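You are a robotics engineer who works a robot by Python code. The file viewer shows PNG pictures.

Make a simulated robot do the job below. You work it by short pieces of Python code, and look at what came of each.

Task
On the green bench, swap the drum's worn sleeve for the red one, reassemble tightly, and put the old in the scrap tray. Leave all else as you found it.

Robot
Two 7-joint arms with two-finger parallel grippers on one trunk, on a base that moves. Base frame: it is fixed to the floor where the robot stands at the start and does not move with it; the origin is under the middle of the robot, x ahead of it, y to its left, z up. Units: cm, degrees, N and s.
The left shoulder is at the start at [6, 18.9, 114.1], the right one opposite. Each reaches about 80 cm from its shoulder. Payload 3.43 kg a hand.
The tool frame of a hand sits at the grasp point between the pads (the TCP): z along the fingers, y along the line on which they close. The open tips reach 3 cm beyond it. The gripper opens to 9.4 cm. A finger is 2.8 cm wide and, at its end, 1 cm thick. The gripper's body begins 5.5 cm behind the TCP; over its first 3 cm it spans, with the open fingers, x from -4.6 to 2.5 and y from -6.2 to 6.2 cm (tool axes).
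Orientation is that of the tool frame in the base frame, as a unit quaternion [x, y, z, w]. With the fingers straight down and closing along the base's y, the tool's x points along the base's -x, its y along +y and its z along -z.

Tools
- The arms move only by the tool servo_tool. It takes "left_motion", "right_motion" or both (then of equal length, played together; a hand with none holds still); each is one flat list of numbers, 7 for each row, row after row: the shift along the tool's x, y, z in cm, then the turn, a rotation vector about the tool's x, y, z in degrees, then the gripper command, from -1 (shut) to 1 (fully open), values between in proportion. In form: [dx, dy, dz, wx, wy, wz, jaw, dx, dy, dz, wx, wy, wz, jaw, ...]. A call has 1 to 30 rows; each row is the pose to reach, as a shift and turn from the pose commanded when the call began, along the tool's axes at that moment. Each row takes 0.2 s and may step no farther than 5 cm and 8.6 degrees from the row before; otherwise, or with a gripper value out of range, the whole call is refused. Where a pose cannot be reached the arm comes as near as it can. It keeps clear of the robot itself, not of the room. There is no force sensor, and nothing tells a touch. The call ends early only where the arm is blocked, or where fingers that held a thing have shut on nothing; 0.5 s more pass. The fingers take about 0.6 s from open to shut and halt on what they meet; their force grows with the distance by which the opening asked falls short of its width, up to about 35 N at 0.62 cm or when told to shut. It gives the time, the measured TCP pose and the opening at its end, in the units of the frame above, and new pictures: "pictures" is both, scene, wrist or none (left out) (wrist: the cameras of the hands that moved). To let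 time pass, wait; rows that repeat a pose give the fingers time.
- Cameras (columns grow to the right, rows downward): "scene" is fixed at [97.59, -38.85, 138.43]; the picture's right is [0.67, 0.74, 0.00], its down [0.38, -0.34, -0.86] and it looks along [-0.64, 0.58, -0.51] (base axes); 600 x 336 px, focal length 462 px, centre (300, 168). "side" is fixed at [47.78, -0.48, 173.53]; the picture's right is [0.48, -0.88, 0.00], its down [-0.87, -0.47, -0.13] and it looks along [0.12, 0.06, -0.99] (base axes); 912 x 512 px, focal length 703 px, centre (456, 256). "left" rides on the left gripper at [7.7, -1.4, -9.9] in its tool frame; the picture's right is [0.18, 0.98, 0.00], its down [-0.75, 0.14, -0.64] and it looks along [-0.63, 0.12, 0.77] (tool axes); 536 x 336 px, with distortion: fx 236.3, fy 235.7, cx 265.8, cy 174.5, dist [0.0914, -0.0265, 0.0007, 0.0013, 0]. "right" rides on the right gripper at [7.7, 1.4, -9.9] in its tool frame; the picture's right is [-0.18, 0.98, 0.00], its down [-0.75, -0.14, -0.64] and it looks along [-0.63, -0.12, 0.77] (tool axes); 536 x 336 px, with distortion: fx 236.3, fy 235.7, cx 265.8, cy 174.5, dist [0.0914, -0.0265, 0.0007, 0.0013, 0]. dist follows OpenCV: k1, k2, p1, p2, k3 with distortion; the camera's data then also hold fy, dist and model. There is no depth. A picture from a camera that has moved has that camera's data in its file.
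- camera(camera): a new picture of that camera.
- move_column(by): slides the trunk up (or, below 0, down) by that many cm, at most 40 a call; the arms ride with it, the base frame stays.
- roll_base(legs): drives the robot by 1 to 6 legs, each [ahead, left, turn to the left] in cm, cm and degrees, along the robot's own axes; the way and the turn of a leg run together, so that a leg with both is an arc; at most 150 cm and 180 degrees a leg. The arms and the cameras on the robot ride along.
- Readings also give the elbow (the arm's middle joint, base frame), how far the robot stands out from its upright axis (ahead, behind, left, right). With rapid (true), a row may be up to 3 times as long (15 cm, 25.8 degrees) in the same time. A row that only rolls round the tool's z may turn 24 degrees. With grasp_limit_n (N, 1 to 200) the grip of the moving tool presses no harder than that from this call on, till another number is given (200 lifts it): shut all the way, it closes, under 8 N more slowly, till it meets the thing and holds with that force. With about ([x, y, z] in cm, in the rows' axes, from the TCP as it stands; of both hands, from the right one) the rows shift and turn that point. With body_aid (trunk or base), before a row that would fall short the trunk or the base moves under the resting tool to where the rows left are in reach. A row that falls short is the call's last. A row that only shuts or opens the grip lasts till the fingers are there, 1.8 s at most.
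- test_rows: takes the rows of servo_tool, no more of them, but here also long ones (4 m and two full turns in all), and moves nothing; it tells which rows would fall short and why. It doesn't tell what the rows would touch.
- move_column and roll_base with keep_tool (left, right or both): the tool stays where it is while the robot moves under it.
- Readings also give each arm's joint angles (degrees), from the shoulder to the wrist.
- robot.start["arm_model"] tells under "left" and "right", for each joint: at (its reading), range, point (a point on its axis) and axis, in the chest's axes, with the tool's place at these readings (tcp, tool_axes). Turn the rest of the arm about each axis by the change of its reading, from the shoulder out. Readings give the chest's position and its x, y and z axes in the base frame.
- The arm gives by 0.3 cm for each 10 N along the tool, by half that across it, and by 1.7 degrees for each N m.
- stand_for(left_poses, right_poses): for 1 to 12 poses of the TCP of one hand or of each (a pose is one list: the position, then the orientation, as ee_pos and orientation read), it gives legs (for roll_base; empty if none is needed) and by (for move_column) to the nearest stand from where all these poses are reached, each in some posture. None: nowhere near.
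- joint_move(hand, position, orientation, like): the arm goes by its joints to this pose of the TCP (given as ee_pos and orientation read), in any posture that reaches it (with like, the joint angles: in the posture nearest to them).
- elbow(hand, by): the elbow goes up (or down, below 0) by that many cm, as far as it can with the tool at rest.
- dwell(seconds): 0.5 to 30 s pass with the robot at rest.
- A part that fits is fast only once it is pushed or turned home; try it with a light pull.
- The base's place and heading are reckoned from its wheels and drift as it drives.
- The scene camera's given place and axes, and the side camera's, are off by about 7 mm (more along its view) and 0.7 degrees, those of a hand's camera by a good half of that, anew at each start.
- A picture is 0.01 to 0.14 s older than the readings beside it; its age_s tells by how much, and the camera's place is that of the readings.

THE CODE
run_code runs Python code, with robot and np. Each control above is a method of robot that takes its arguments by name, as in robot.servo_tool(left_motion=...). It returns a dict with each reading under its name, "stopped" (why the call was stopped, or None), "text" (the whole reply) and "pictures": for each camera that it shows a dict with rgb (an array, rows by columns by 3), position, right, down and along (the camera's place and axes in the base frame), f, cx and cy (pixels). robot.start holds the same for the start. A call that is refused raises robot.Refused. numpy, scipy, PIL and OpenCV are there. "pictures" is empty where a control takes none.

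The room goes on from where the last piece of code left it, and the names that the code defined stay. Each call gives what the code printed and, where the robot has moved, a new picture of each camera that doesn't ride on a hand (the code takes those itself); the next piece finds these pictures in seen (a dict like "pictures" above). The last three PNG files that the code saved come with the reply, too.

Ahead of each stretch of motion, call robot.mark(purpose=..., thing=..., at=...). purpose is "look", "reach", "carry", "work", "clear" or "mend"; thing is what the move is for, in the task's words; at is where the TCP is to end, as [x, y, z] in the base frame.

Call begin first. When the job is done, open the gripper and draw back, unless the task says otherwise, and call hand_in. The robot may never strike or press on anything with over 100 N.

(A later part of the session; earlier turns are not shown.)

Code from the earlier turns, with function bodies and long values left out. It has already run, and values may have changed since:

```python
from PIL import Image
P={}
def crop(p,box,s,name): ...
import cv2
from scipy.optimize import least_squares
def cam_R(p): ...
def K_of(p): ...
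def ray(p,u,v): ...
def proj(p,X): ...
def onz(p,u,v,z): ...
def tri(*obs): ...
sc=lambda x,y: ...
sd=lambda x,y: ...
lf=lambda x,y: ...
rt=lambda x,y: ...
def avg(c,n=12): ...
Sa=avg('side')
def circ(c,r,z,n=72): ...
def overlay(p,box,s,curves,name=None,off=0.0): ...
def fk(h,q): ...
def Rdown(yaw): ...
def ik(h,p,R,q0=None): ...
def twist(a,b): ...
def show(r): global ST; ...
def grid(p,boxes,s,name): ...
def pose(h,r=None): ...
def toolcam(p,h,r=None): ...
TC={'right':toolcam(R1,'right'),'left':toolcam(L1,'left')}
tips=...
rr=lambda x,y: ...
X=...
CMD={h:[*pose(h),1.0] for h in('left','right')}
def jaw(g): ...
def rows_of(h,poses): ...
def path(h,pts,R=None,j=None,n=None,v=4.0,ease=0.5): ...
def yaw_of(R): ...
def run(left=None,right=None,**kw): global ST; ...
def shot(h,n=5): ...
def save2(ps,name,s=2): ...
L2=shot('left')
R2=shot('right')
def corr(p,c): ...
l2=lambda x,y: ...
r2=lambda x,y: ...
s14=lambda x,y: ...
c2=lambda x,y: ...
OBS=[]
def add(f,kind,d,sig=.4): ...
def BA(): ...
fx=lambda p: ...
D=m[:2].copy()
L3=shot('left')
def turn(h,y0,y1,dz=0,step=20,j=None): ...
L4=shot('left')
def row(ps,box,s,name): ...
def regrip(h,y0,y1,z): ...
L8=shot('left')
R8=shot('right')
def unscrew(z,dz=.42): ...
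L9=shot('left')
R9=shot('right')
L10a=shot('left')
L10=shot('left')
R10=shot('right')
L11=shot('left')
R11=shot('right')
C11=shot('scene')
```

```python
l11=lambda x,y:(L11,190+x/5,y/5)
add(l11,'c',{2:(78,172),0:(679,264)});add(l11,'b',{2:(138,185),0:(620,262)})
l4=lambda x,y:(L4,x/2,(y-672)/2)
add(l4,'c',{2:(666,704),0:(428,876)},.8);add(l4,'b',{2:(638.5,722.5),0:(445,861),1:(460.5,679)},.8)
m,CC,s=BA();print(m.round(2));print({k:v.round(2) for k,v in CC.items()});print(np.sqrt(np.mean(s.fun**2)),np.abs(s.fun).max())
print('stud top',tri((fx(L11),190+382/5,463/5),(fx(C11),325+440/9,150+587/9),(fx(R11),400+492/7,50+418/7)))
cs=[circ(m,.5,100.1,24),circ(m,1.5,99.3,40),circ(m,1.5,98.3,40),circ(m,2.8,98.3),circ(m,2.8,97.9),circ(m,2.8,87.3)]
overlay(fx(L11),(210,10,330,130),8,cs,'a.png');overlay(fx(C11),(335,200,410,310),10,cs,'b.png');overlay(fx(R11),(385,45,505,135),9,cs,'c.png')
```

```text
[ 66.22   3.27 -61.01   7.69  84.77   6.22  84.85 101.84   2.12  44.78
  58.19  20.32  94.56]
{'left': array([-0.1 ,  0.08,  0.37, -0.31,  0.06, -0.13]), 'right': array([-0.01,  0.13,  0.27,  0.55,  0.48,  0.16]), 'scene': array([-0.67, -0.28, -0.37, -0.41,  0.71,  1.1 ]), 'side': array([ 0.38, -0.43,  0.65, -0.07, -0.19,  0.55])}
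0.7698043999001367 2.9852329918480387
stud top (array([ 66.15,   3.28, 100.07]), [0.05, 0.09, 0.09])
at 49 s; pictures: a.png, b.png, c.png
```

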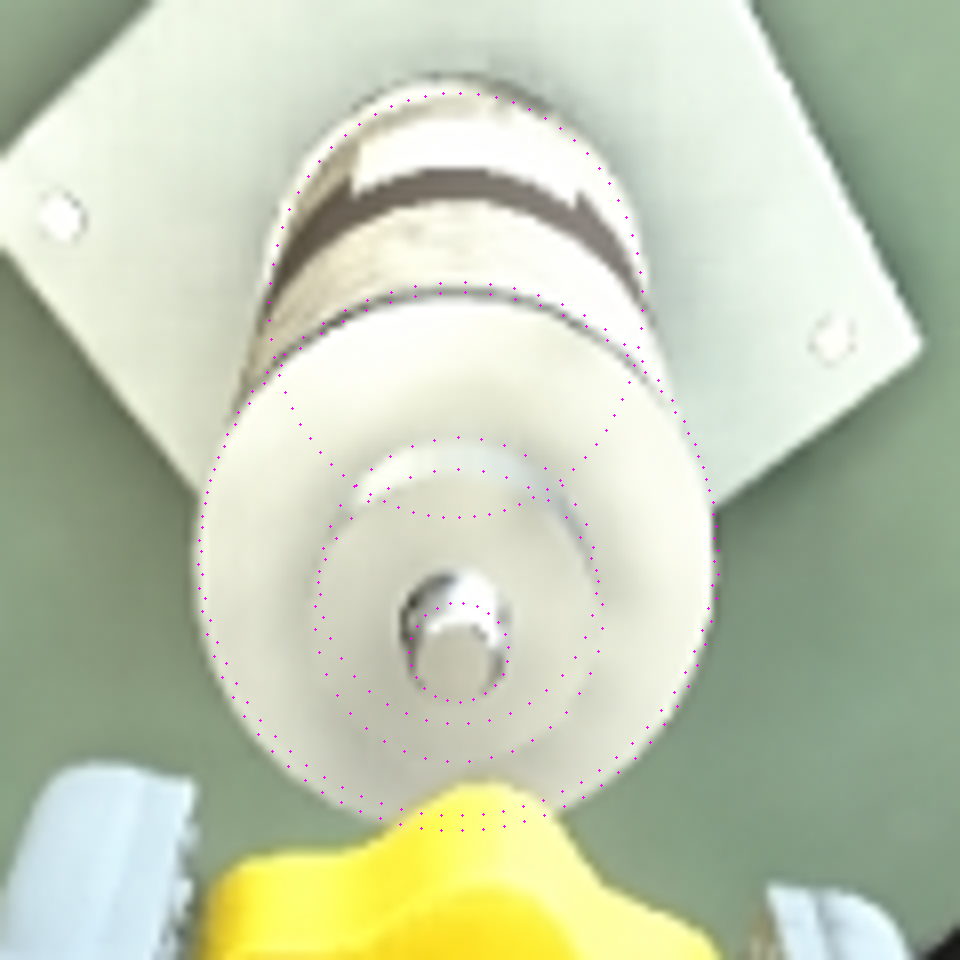

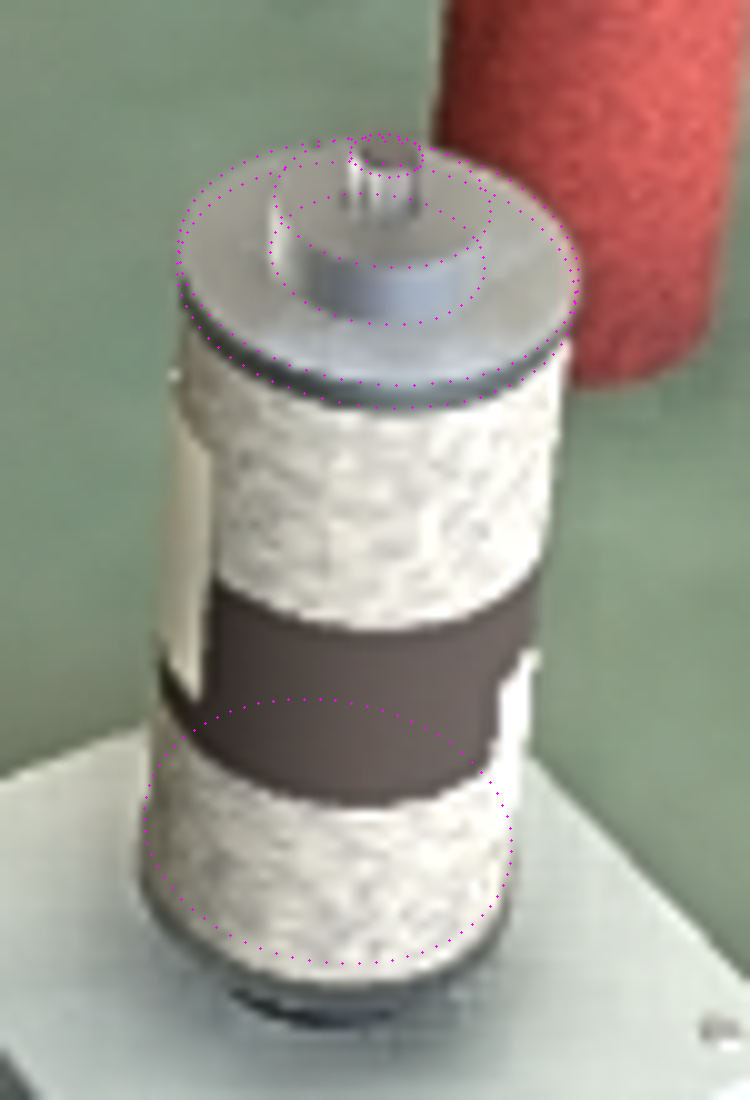

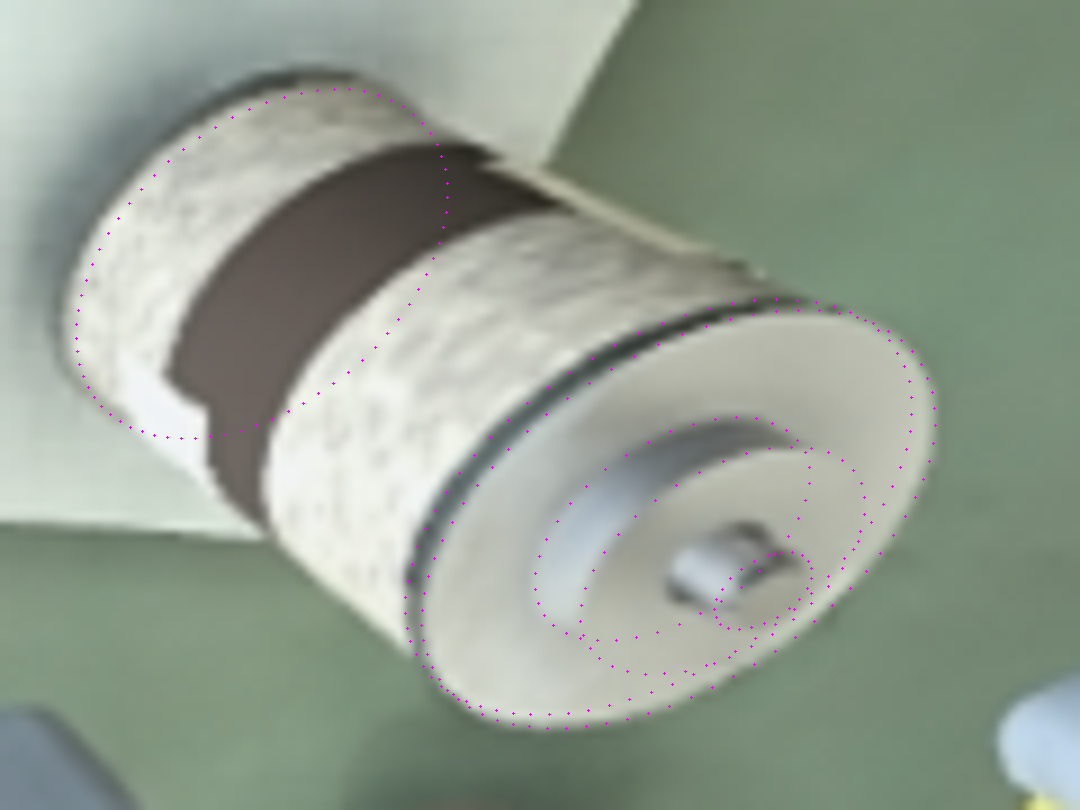

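```python
KN=[CMD['left'][0].copy(),CMD['left'][1].copy()]
DR=np.array([66.2,3.35])
lp=path('left',[[36,-3,111]],n=10)
rp=path('right',[[76,0,114],[67,3.1,108],[DR[0],DR[1],104]],Rdown(45),jaw(5.5),n=14);lp+=[lp[-1]]*4
print(robot.test_rows(left_motion=rows_of('left',lp),right_motion=rows_of('right',rp))['text'])
robot.mark(purpose='reach',thing="drum's washer",at=[DR[0],DR[1],101.5])
run(lp,rp)
R12=shot('right');C12=shot('scene')
overlay(fx(R12),(190,0,350,190),6,cs,'a.png');row([C12],(325,170,425,270),9,'b.png')
```

```text
every row is in reach
left t 52.6 pos [ 35.87  -3.   110.9 ] err [-0.13  0.   -0.1 ] rot err [-0.1  0.1 -0.1] gap 4.05 q [-10.8, -4.7, 32.7, 120.1, -0.2, 32.0, 127.2] chest z 124.42
right t 52.6 pos [ 66.18   3.18 104.14] err [-0.02 -0.17  0.14] rot err [-0.1 -0.   0.2] gap 5.38 q [-4.5, 15.1, 32.5, 108.0, 0.0, 24.4, 49.1] chest z 124.42
at 53 s; pictures: scene, side, a.png, b.png
```

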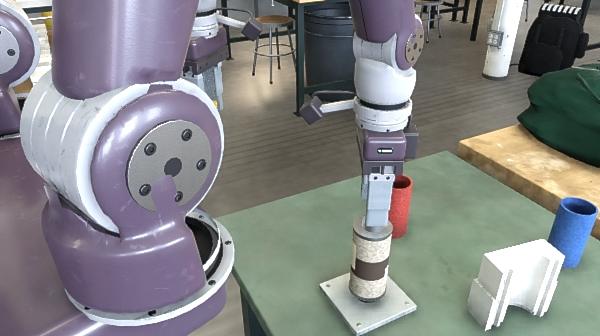

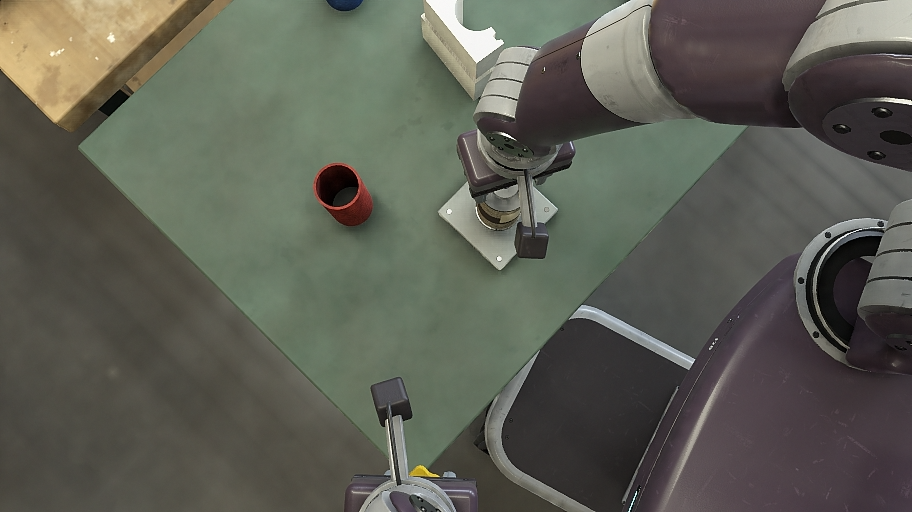

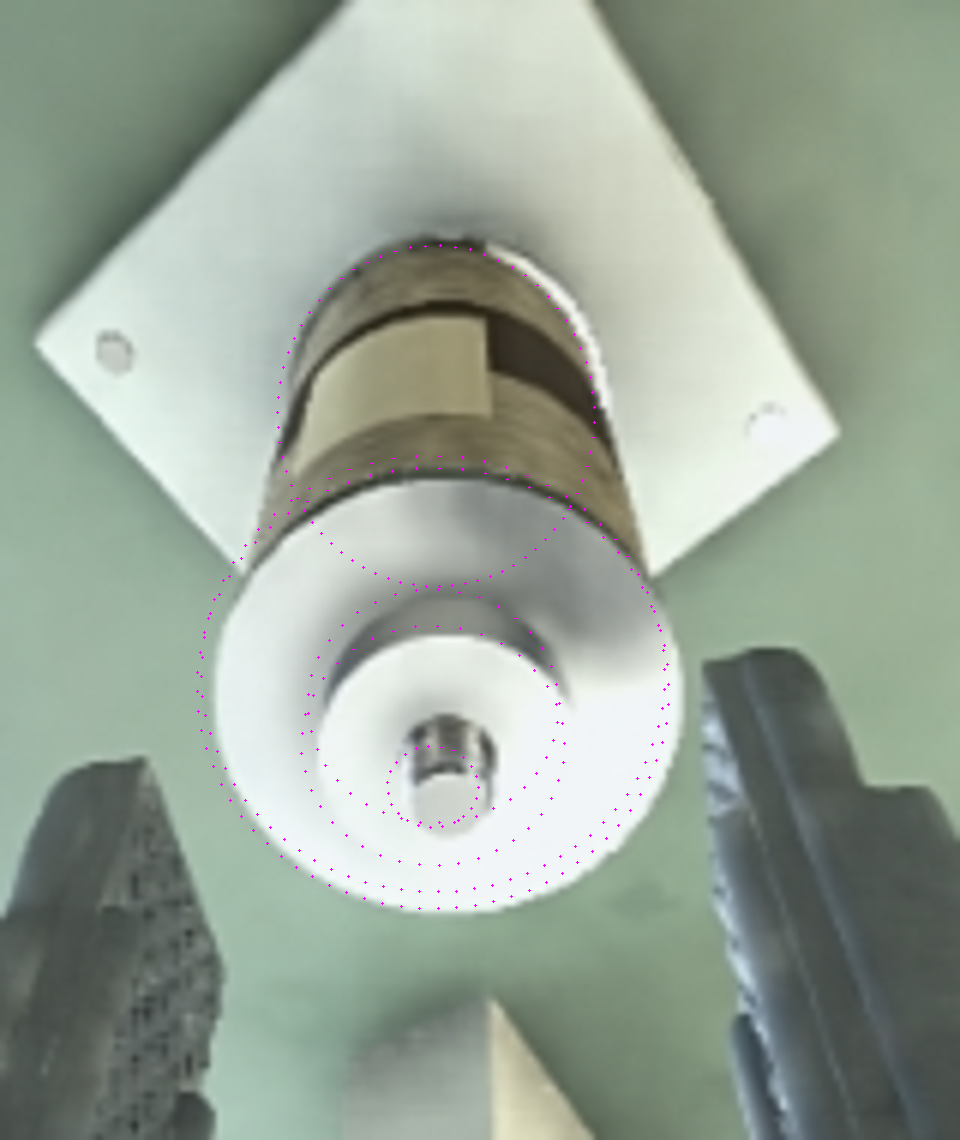

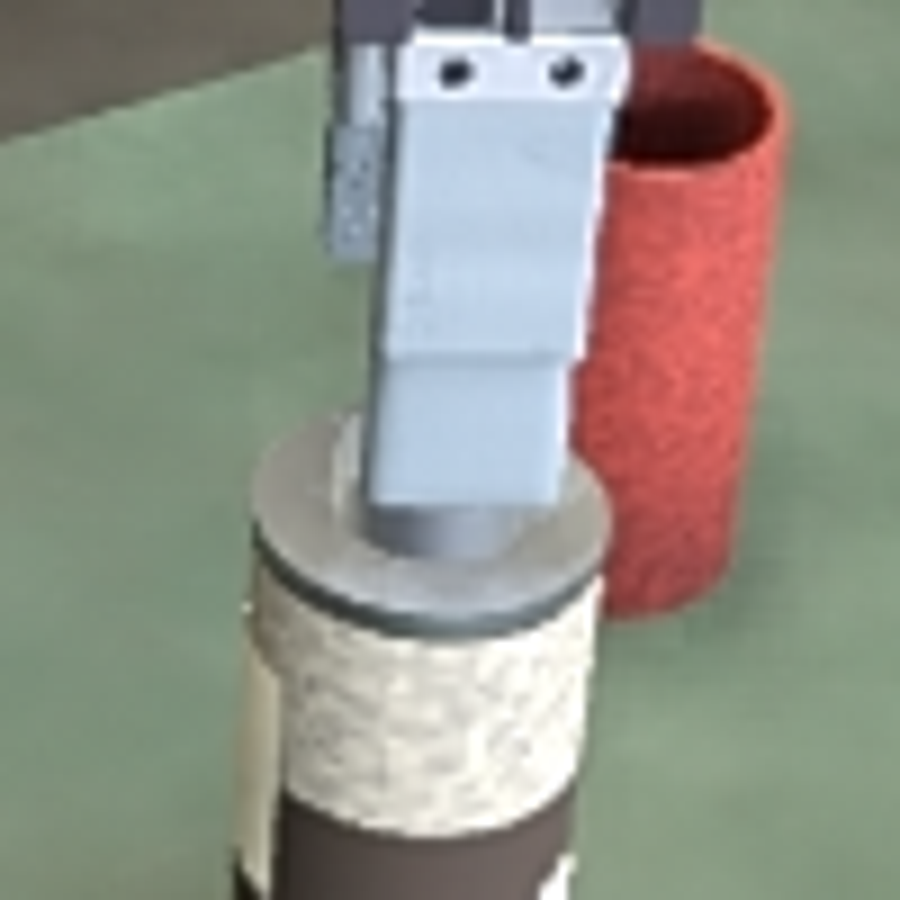

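```python
r12=lambda x,y:(R12,190+x/6,y/6)
add(r12,'c',{0:(35,346),2:(841,432)});add(r12,'b',{0:(115,354),2:(770,427)})
OBS.append(('x',np.array([66.2,3.28,100.07]),*r12(445,801),.6))
m,CC,s=BA();print(m.round(2));print({k:v.round(2) for k,v in CC.items()});print(np.sqrt(np.mean(s.fun**2)),np.abs(s.fun).max())
TR=corr(TC['right'],CC['right']);TL=corr(TC['left'],CC['left'])
print(np.array([onz(TR,u,v,3) for u,v in tips['right']]).round(2))
print(np.array([onz(TR,190+u/6,v/6,3) for u,v in [(146,757),(224,965),(702,662),(703,905)]]).round(2))
from scipy.ndimage import map_coordinates,gaussian_filter
def fitcirc(img,cam,c,r,z,arcs=[(0,360)],free='r',w=3,it=3):
    I=np.stack([gaussian_filter(np.asarray(img,float)[...,k],.6) for k in range(3)],-1);x=np.array([c[0],c[1],r,z],float)
    t=np.radians(np.concatenate([np.arange(a,b,3.) for a,b in arcs]))
    pts=lambda x,dr=0:proj(cam,np.stack([x[0]+(x[2]+dr)*np.cos(t),x[1]+(x[2]+dr)*np.sin(t),np.full(len(t),x[3])],1))
    idx=[0,1]+([2] if 'r' in free else [])+([3] if 'z' in free else [])
    for k in range(it):
        u=pts(x);n=pts(x,.1)-u;n/=np.linalg.norm(n,axis=1)[:,None];ss=np.arange(-w,w+.01,.1)
        q=u[:,None]+n[:,None]*ss[None,:,None]-.5
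        v=np.stack([map_coordinates(I[...,j],[q[...,1],q[...,0]],order=3) for j in range(3)],-1)
        g=np.linalg.norm(np.gradient(v,axis=1),axis=-1);e=u+n*ss[g.argmax(1)][:,None]
        def f(y):
            xx=x.copy();xx[idx]=y;return((pts(xx)-e)*n).sum(1)
        sol=least_squares(f,x[idx],loss='cauchy',f_scale=.3);x[idx]=sol.x;w=max(1.5,w*.6)
    return x.round(3),round(float(np.median(np.abs(sol.fun))),2)
c0=onz(TR,190+447/6,695/6,5.75);print(c0,onz(TR,190+445/6,801/6,4.0))
print(fitcirc(R12['rgb'],TR,[0,0.2],2.8,5.75,free='r',w=4),fitcirc(R12['rgb'],TR,[0,0.2],2.8,5.75,free='z',w=4))
```

```text
[ 66.24   3.31 -60.93   7.7   84.75   6.23  84.83 101.83   2.12  44.84
  58.19  20.36  94.55]
{'left': array([-0.1 ,  0.09,  0.36, -0.25,  0.09, -0.16]), 'right': array([-0.04,  0.09,  0.23,  0.45,  0.45,  0.14]), 'scene': array([-0.64, -0.27, -0.42, -0.41,  0.7 ,  1.04]), 'side': array([ 0.37, -0.46,  0.61, -0.07, -0.2 ,  0.49])}
1.0003691940341994 3.831694335242825
[[ 1.37 -4.78  3.  ]
 [-1.31 -4.78  3.  ]
 [ 1.41  4.69  3.  ]
 [-1.31  4.69  3.  ]]
[[ 1.4  -2.8   3.  ]
 [-1.22 -2.76  3.  ]
 [ 1.39  2.74  3.  ]
 [-1.39  2.56  3.  ]]
[0.22921544 0.04693104 5.75      ] [-0.17913982 -0.05323812  4.        ]
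(array([-9.600e-02,  3.000e-03,  2.772e+00,  5.750e+00]), 0.1) (array([-0.172, -0.011,  2.8  ,  5.905]), 0.1)
at 53 s; pictures: none, as the robot has not moved
```

```python
print('bench z',tri((fx(P['scene']),208,220),(fx(P['side']),416,482)),tri((fx(P['scene']),448,150.5),(fx(P['side']),78.5,146)),tri((fx(P['scene']),440+165/6,170+835/6),(fx(P['side']),474.4,100),(fx(L3),417.5,20)))
DR=np.array([66.30,3.52])
rp=path('right',[[DR[0],DR[1],101.35]],j=jaw(4.6),n=3);rp+=[(rp[-1][0],rp[-1][1],-1)]
run(None,rp)
R13=shot('right')
robot.mark(purpose='carry',thing="drum's washer",at=[81,-4,87.4])
run(None,path('right',[[DR[0],DR[1],105.5]],n=4))
R14=shot('right');C14=shot('scene')
row([R13,R14],(190,0,350,200),4,'a.png');row([C14],(325,170,425,270),9,'b.png')
```

```text
bench z (array([31.7 , -3.41, 83.95]), [0.04, 0.04]) (array([48.4 , 56.23, 83.28]), [0.09, 0.09]) (array([78.24, 12.87, 83.8 ]), [0.05, 0.14, 0.12])
right t 54.5 pos [ 66.33   3.45 101.46] err [ 0.03 -0.07  0.11] rot err [-0.1  0.1  0.2] gap 2.7 q [-4.1, 19.1, 34.4, 106.0, 0.3, 20.8, 48.3] chest z 124.42
right t 55.7 pos [ 66.47   3.31 105.69] err [ 0.17 -0.21  0.19] rot err [-0.1  0.1  0.2] gap 2.7 q [-4.0, 13.4, 31.2, 108.4, 0.1, 27.1, 48.4] chest z 124.42
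at 56 s; pictures: scene, side, a.png, b.png
```

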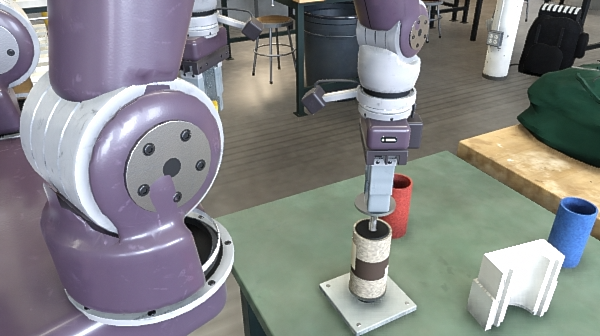

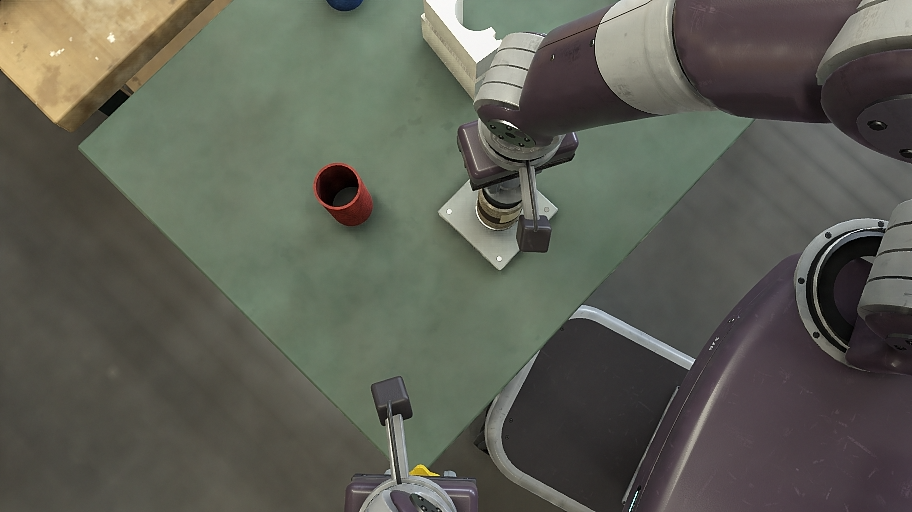

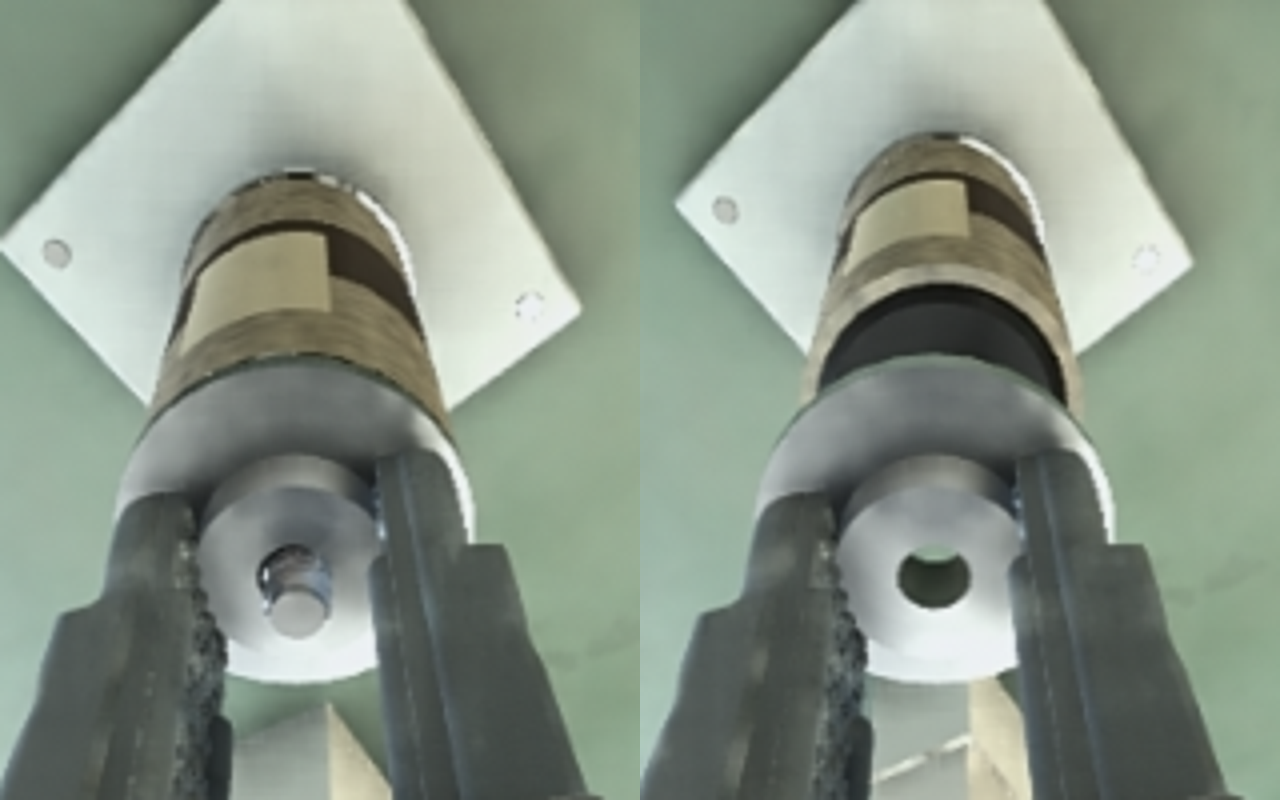

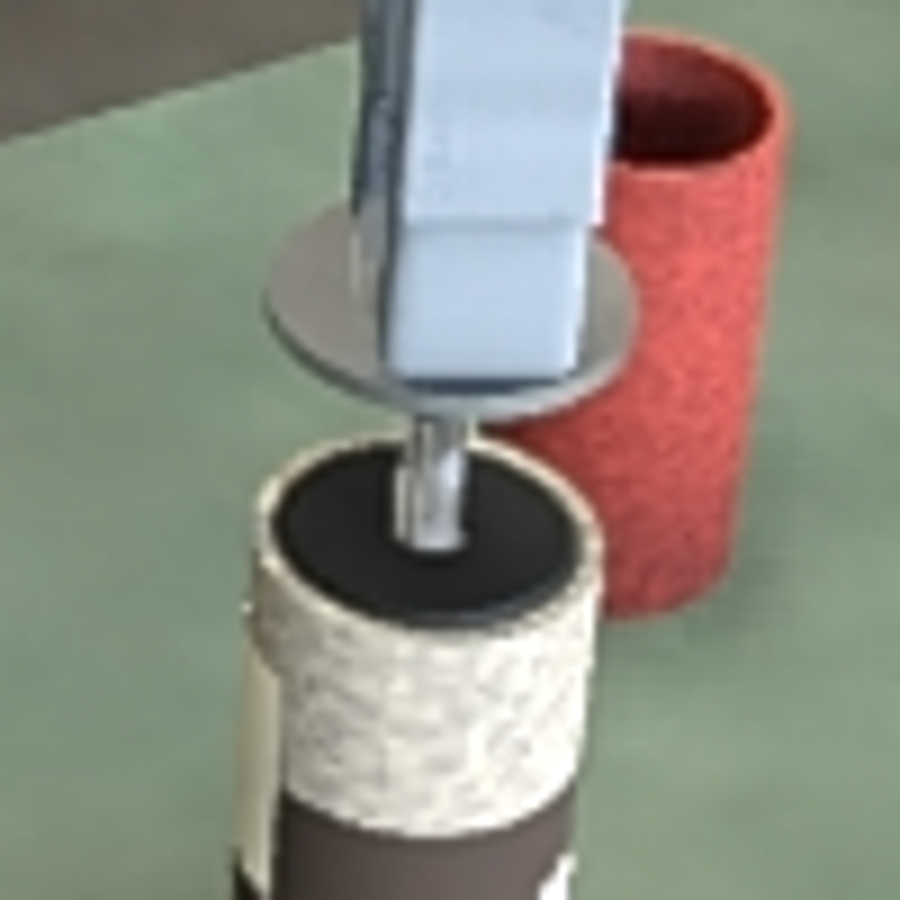

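```python
WP=np.array([81,-4,87.3])
rp=path('right',[[75,-1,104.5],[80.7,-3.85,97],[81,-4,88.6]],n=10)
rp+=[(WP+[0,0,.5],rp[-1][1],-1),(WP,rp[-1][1],-1)]
run(None,rp)
R15=shot('right');C15=shot('scene')
row([R14,R15],(190,0,350,200),4,'a.png')
```

```text
right t 58.5 pos [81.15 -4.42 87.5 ] err [ 0.15 -0.42  0.2 ] rot err [-0.3  0.1  0.2] gap 2.7 q [26.4, 37.8, 46.2, 99.0, 0.3, -2.7, 17.9] chest z 124.46
at 59 s; pictures: scene, side, a.png
```

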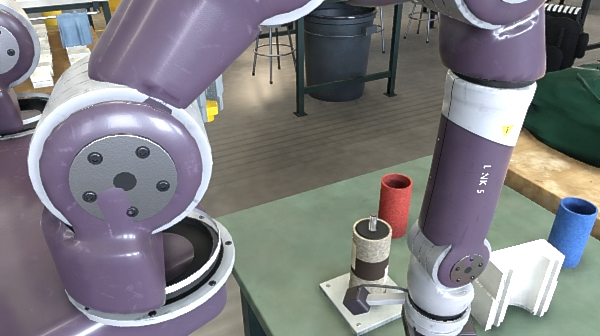

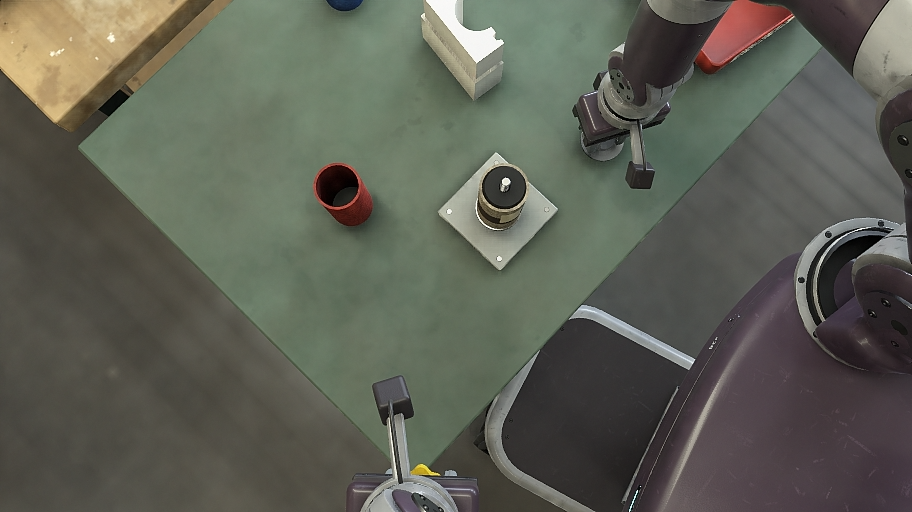

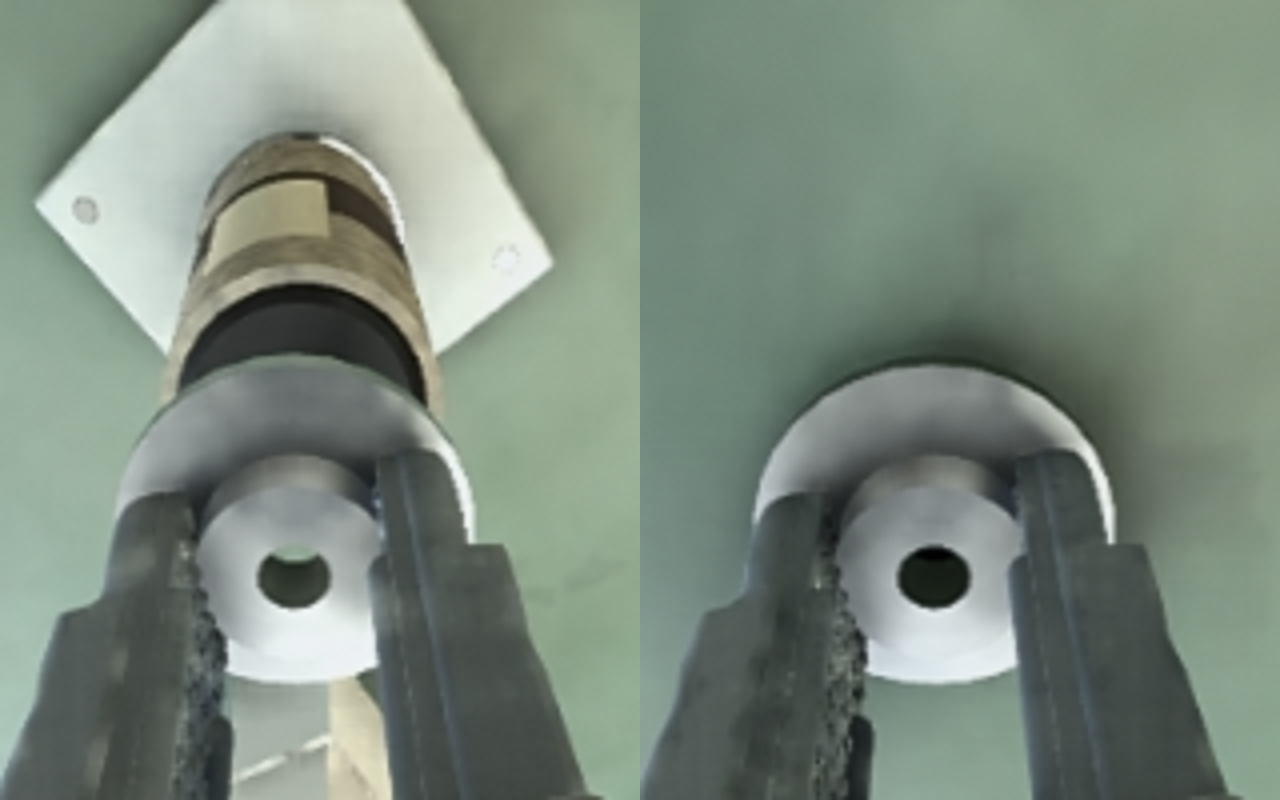

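```python
robot.mark(purpose='reach',thing='worn sleeve',at=[DR[0],DR[1],96.4])
def chain(h,*segs):
    keep=CMD[h];out=[]
    for f in segs:
        x=f();out+=x;CMD[h]=[np.array(x[-1][0]),x[-1][1],x[-1][2]]
    CMD[h]=keep;return out
def grip(h,j): return [(CMD[h][0],CMD[h][1],j)]
rp=chain('right',lambda:grip('right',jaw(5.5)),lambda:path('right',[[80.7,-3.8,96],[75,-1,105],[68,2.7,105.5],[DR[0],DR[1],102.3]],j=jaw(8),n=11),lambda:path('right',[[DR[0],DR[1],96.4]],n=4))
run(None,rp)
R16=shot('right');C16=shot('scene');S16=shot('side')
print(fitcirc(R16['rgb'],TR,[0,0],2.4,-1.3,free='r',w=4))
overlay(TR|{'rgb':R16['rgb']},(160,20,380,230),5,[circ([0,0],2.65,-1.3),circ([0,0],2.4,-1.3)],'a.png');row([C16],(325,180,425,310),8,'b.png')
```

```text
right t 62.4 pos [66.3   3.32 96.52] err [ 0.   -0.2   0.12] rot err [-0.5  0.   0.1] gap 7.86 q [-4.2, 28.4, 34.9, 103.7, 0.5, 13.3, 48.4] chest z 124.65
(array([ 0.236,  0.012,  2.387, -1.3  ]), 0.09)
at 62 s; pictures: scene, side, a.png, b.png
```

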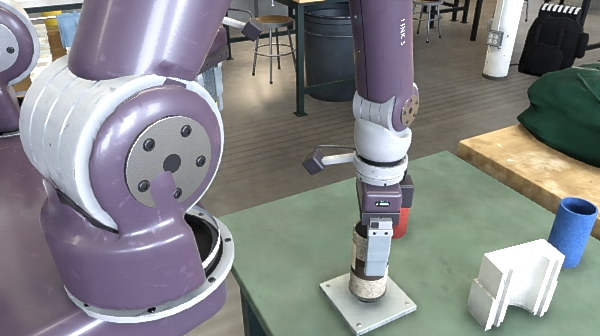

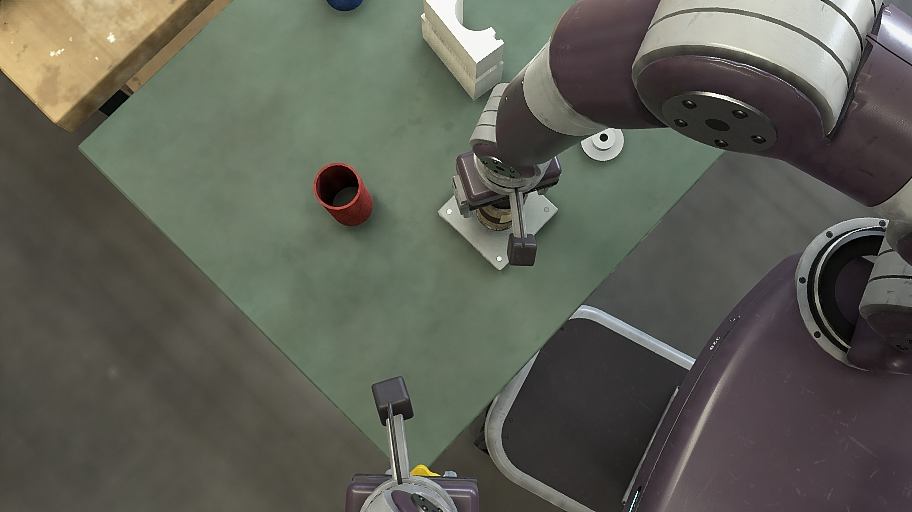

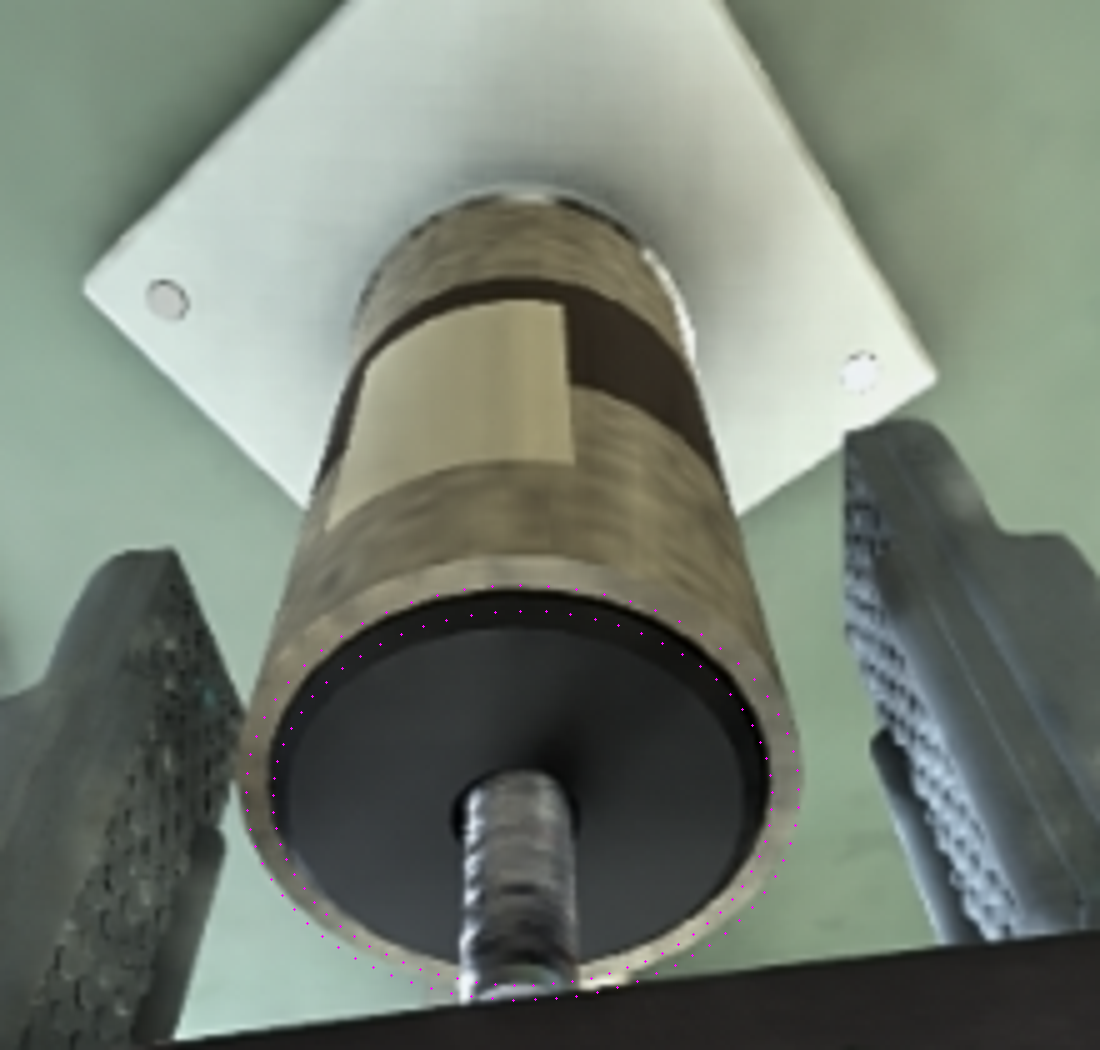

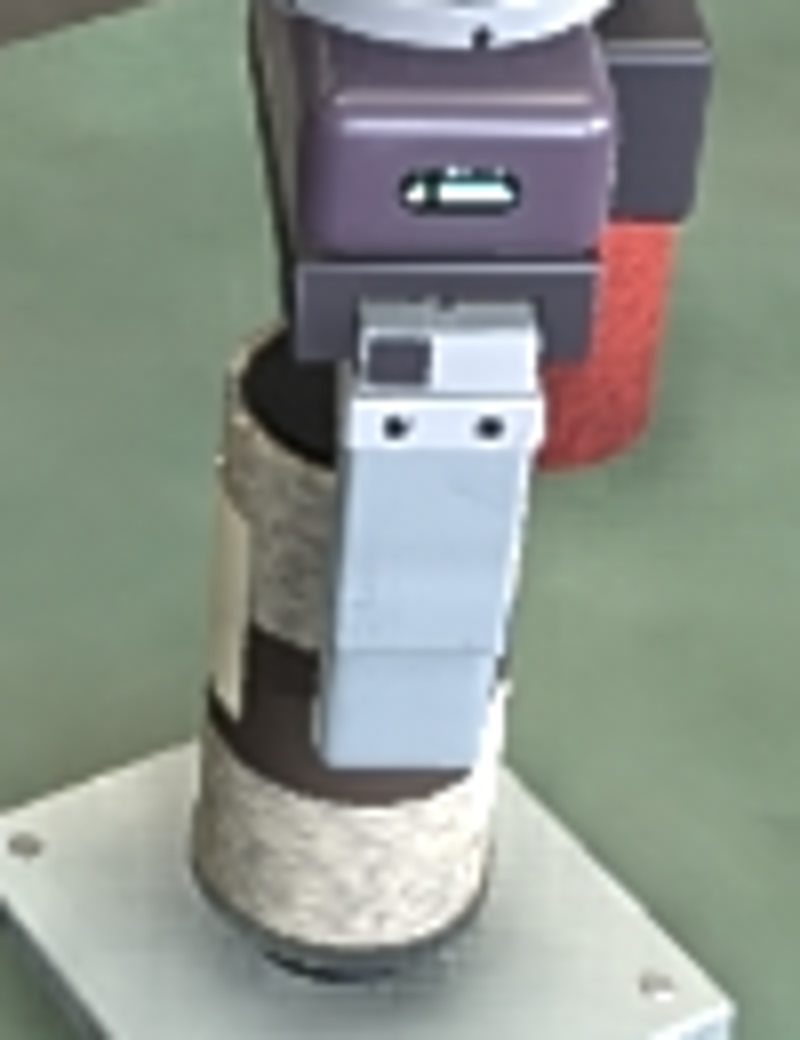

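```python
run(None,[(np.array([66.25,3.48,96.4]),Rdown(45),-1)],grasp_limit_n=20)
R17=shot('right')
robot.mark(purpose='work',thing='worn sleeve',at=[66.25,3.48,112])
run(None,path('right',[[66.25,3.48,102.5]],n=6))
R18=shot('right');C18=shot('scene')
row([R17,R18],(180,20,350,230),4,'a.png');row([C18],(325,170,425,310),8,'b.png')
```

```text
right t 64.1 pos [66.3   3.28 96.54] err [ 0.05 -0.2   0.14] rot err [-0.   0.1 -0.1] gap 5.45 q [-4.2, 28.2, 35.0, 103.9, 0.3, 12.9, 48.6] chest z 124.65
right t 65.7 pos [ 66.31   3.29 102.69] err [ 0.06 -0.19  0.19] rot err [-0.   0.1  0.2] gap 5.44 q [-4.1, 19.3, 31.1, 108.6, 0.3, 21.0, 48.5] chest z 124.65
at 66 s; pictures: scene, side, a.png, b.png
```

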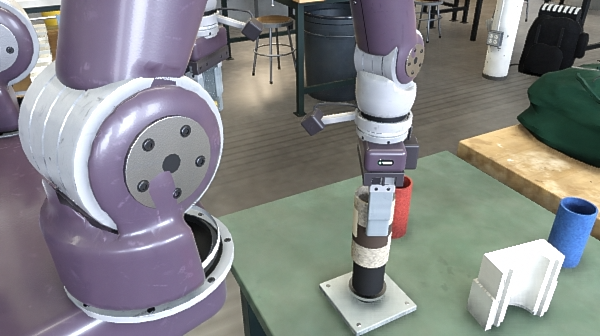

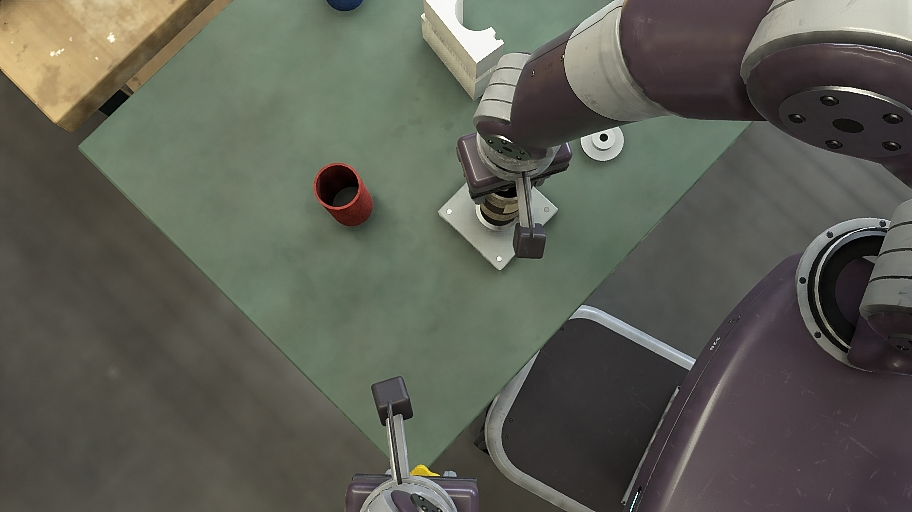

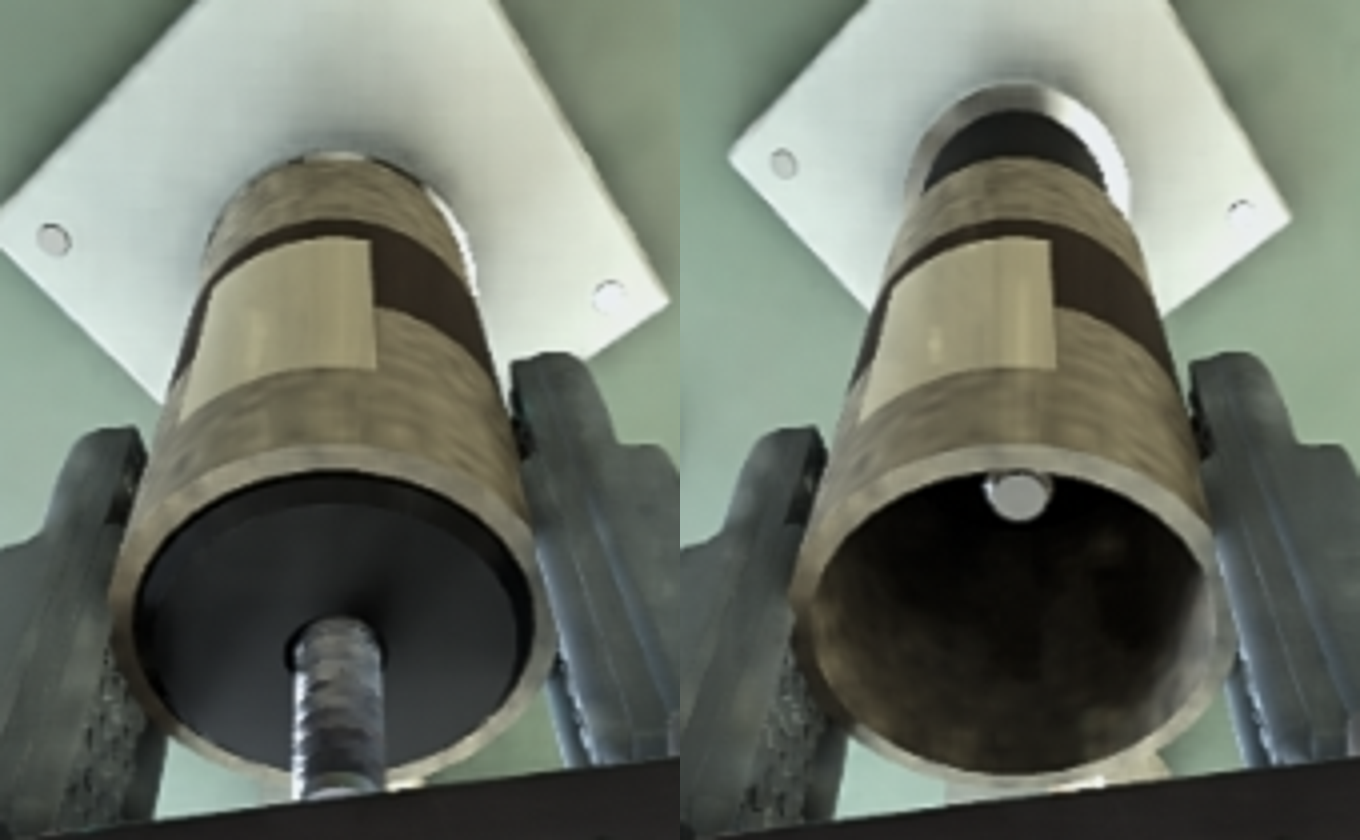

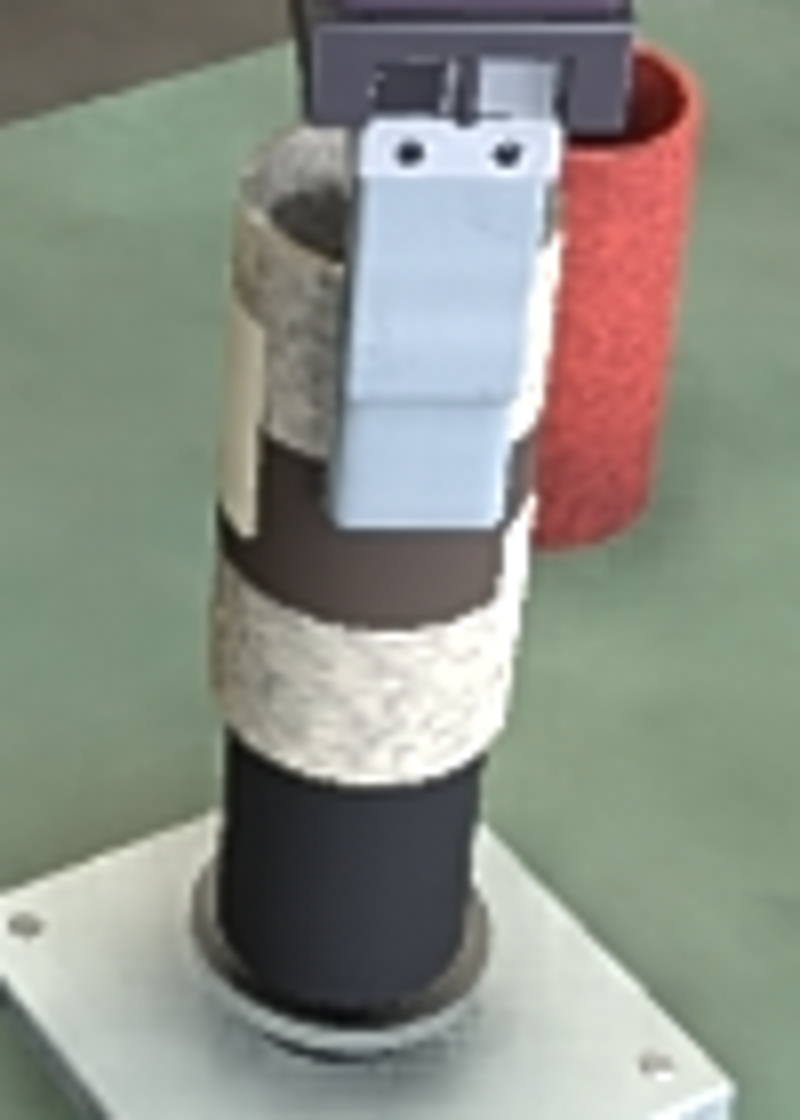

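```python
run(None,path('right',[[66.25,3.48,107.8]],n=4))
R19=shot('right');C19=shot('scene')
row([R18,R19],(180,20,350,230),4,'a.png');row([C19],(325,150,425,290),8,'b.png')
Sx=fx(Sa);a=onz(Sx,713,73,83.9);b=onz(Sx,806,12.5,83.9);print(a,b)
ss,zz=np.meshgrid(np.linspace(0,1,900),np.linspace(5,0,280))
X=a+ss.reshape(-1,1)*(b-a)+zz.reshape(-1,1)*[0,0,1];uv=(proj(Sx,X)-.5).astype(np.float32).reshape(280,900,2)
Image.fromarray(cv2.remap(Sa['rgb'].astype(np.uint8),uv[...,0],uv[...,1],cv2.INTER_CUBIC)).resize((450,140)).save('c.png')
print('tray rim',tri((fx(R2),189,(889-672)/2),(fx(L2),947/2,336/2),(fx(L3),988/2,389/2)),tri((fx(R2),143/2,(826-672)/2),(fx(L2),979/2,442/2),(fx(L3),1018/2,494/2)))
```

```text
right t 67.0 pos [ 66.26   3.36 107.86] err [ 0.01 -0.12  0.06] rot err [-0.2  0.3 -0.1] gap 5.44 q [-4.2, 12.8, 26.9, 110.6, 0.2, 29.8, 48.8] chest z 124.65
Traceback (most recent call last):
  File "code26", line 5, in <module>
    Sx=fx(Sa);a=onz(Sx,713,73,83.9);b=onz(Sx,806,12.5,83.9);print(a,b)
  File "code11", line 42, in <lambda>
    fx=lambda p:corr(p,CC[p['h']])
                          ~^^^^^
KeyError: 'h'
at 67 s; pictures: scene, side, a.png, b.png
```

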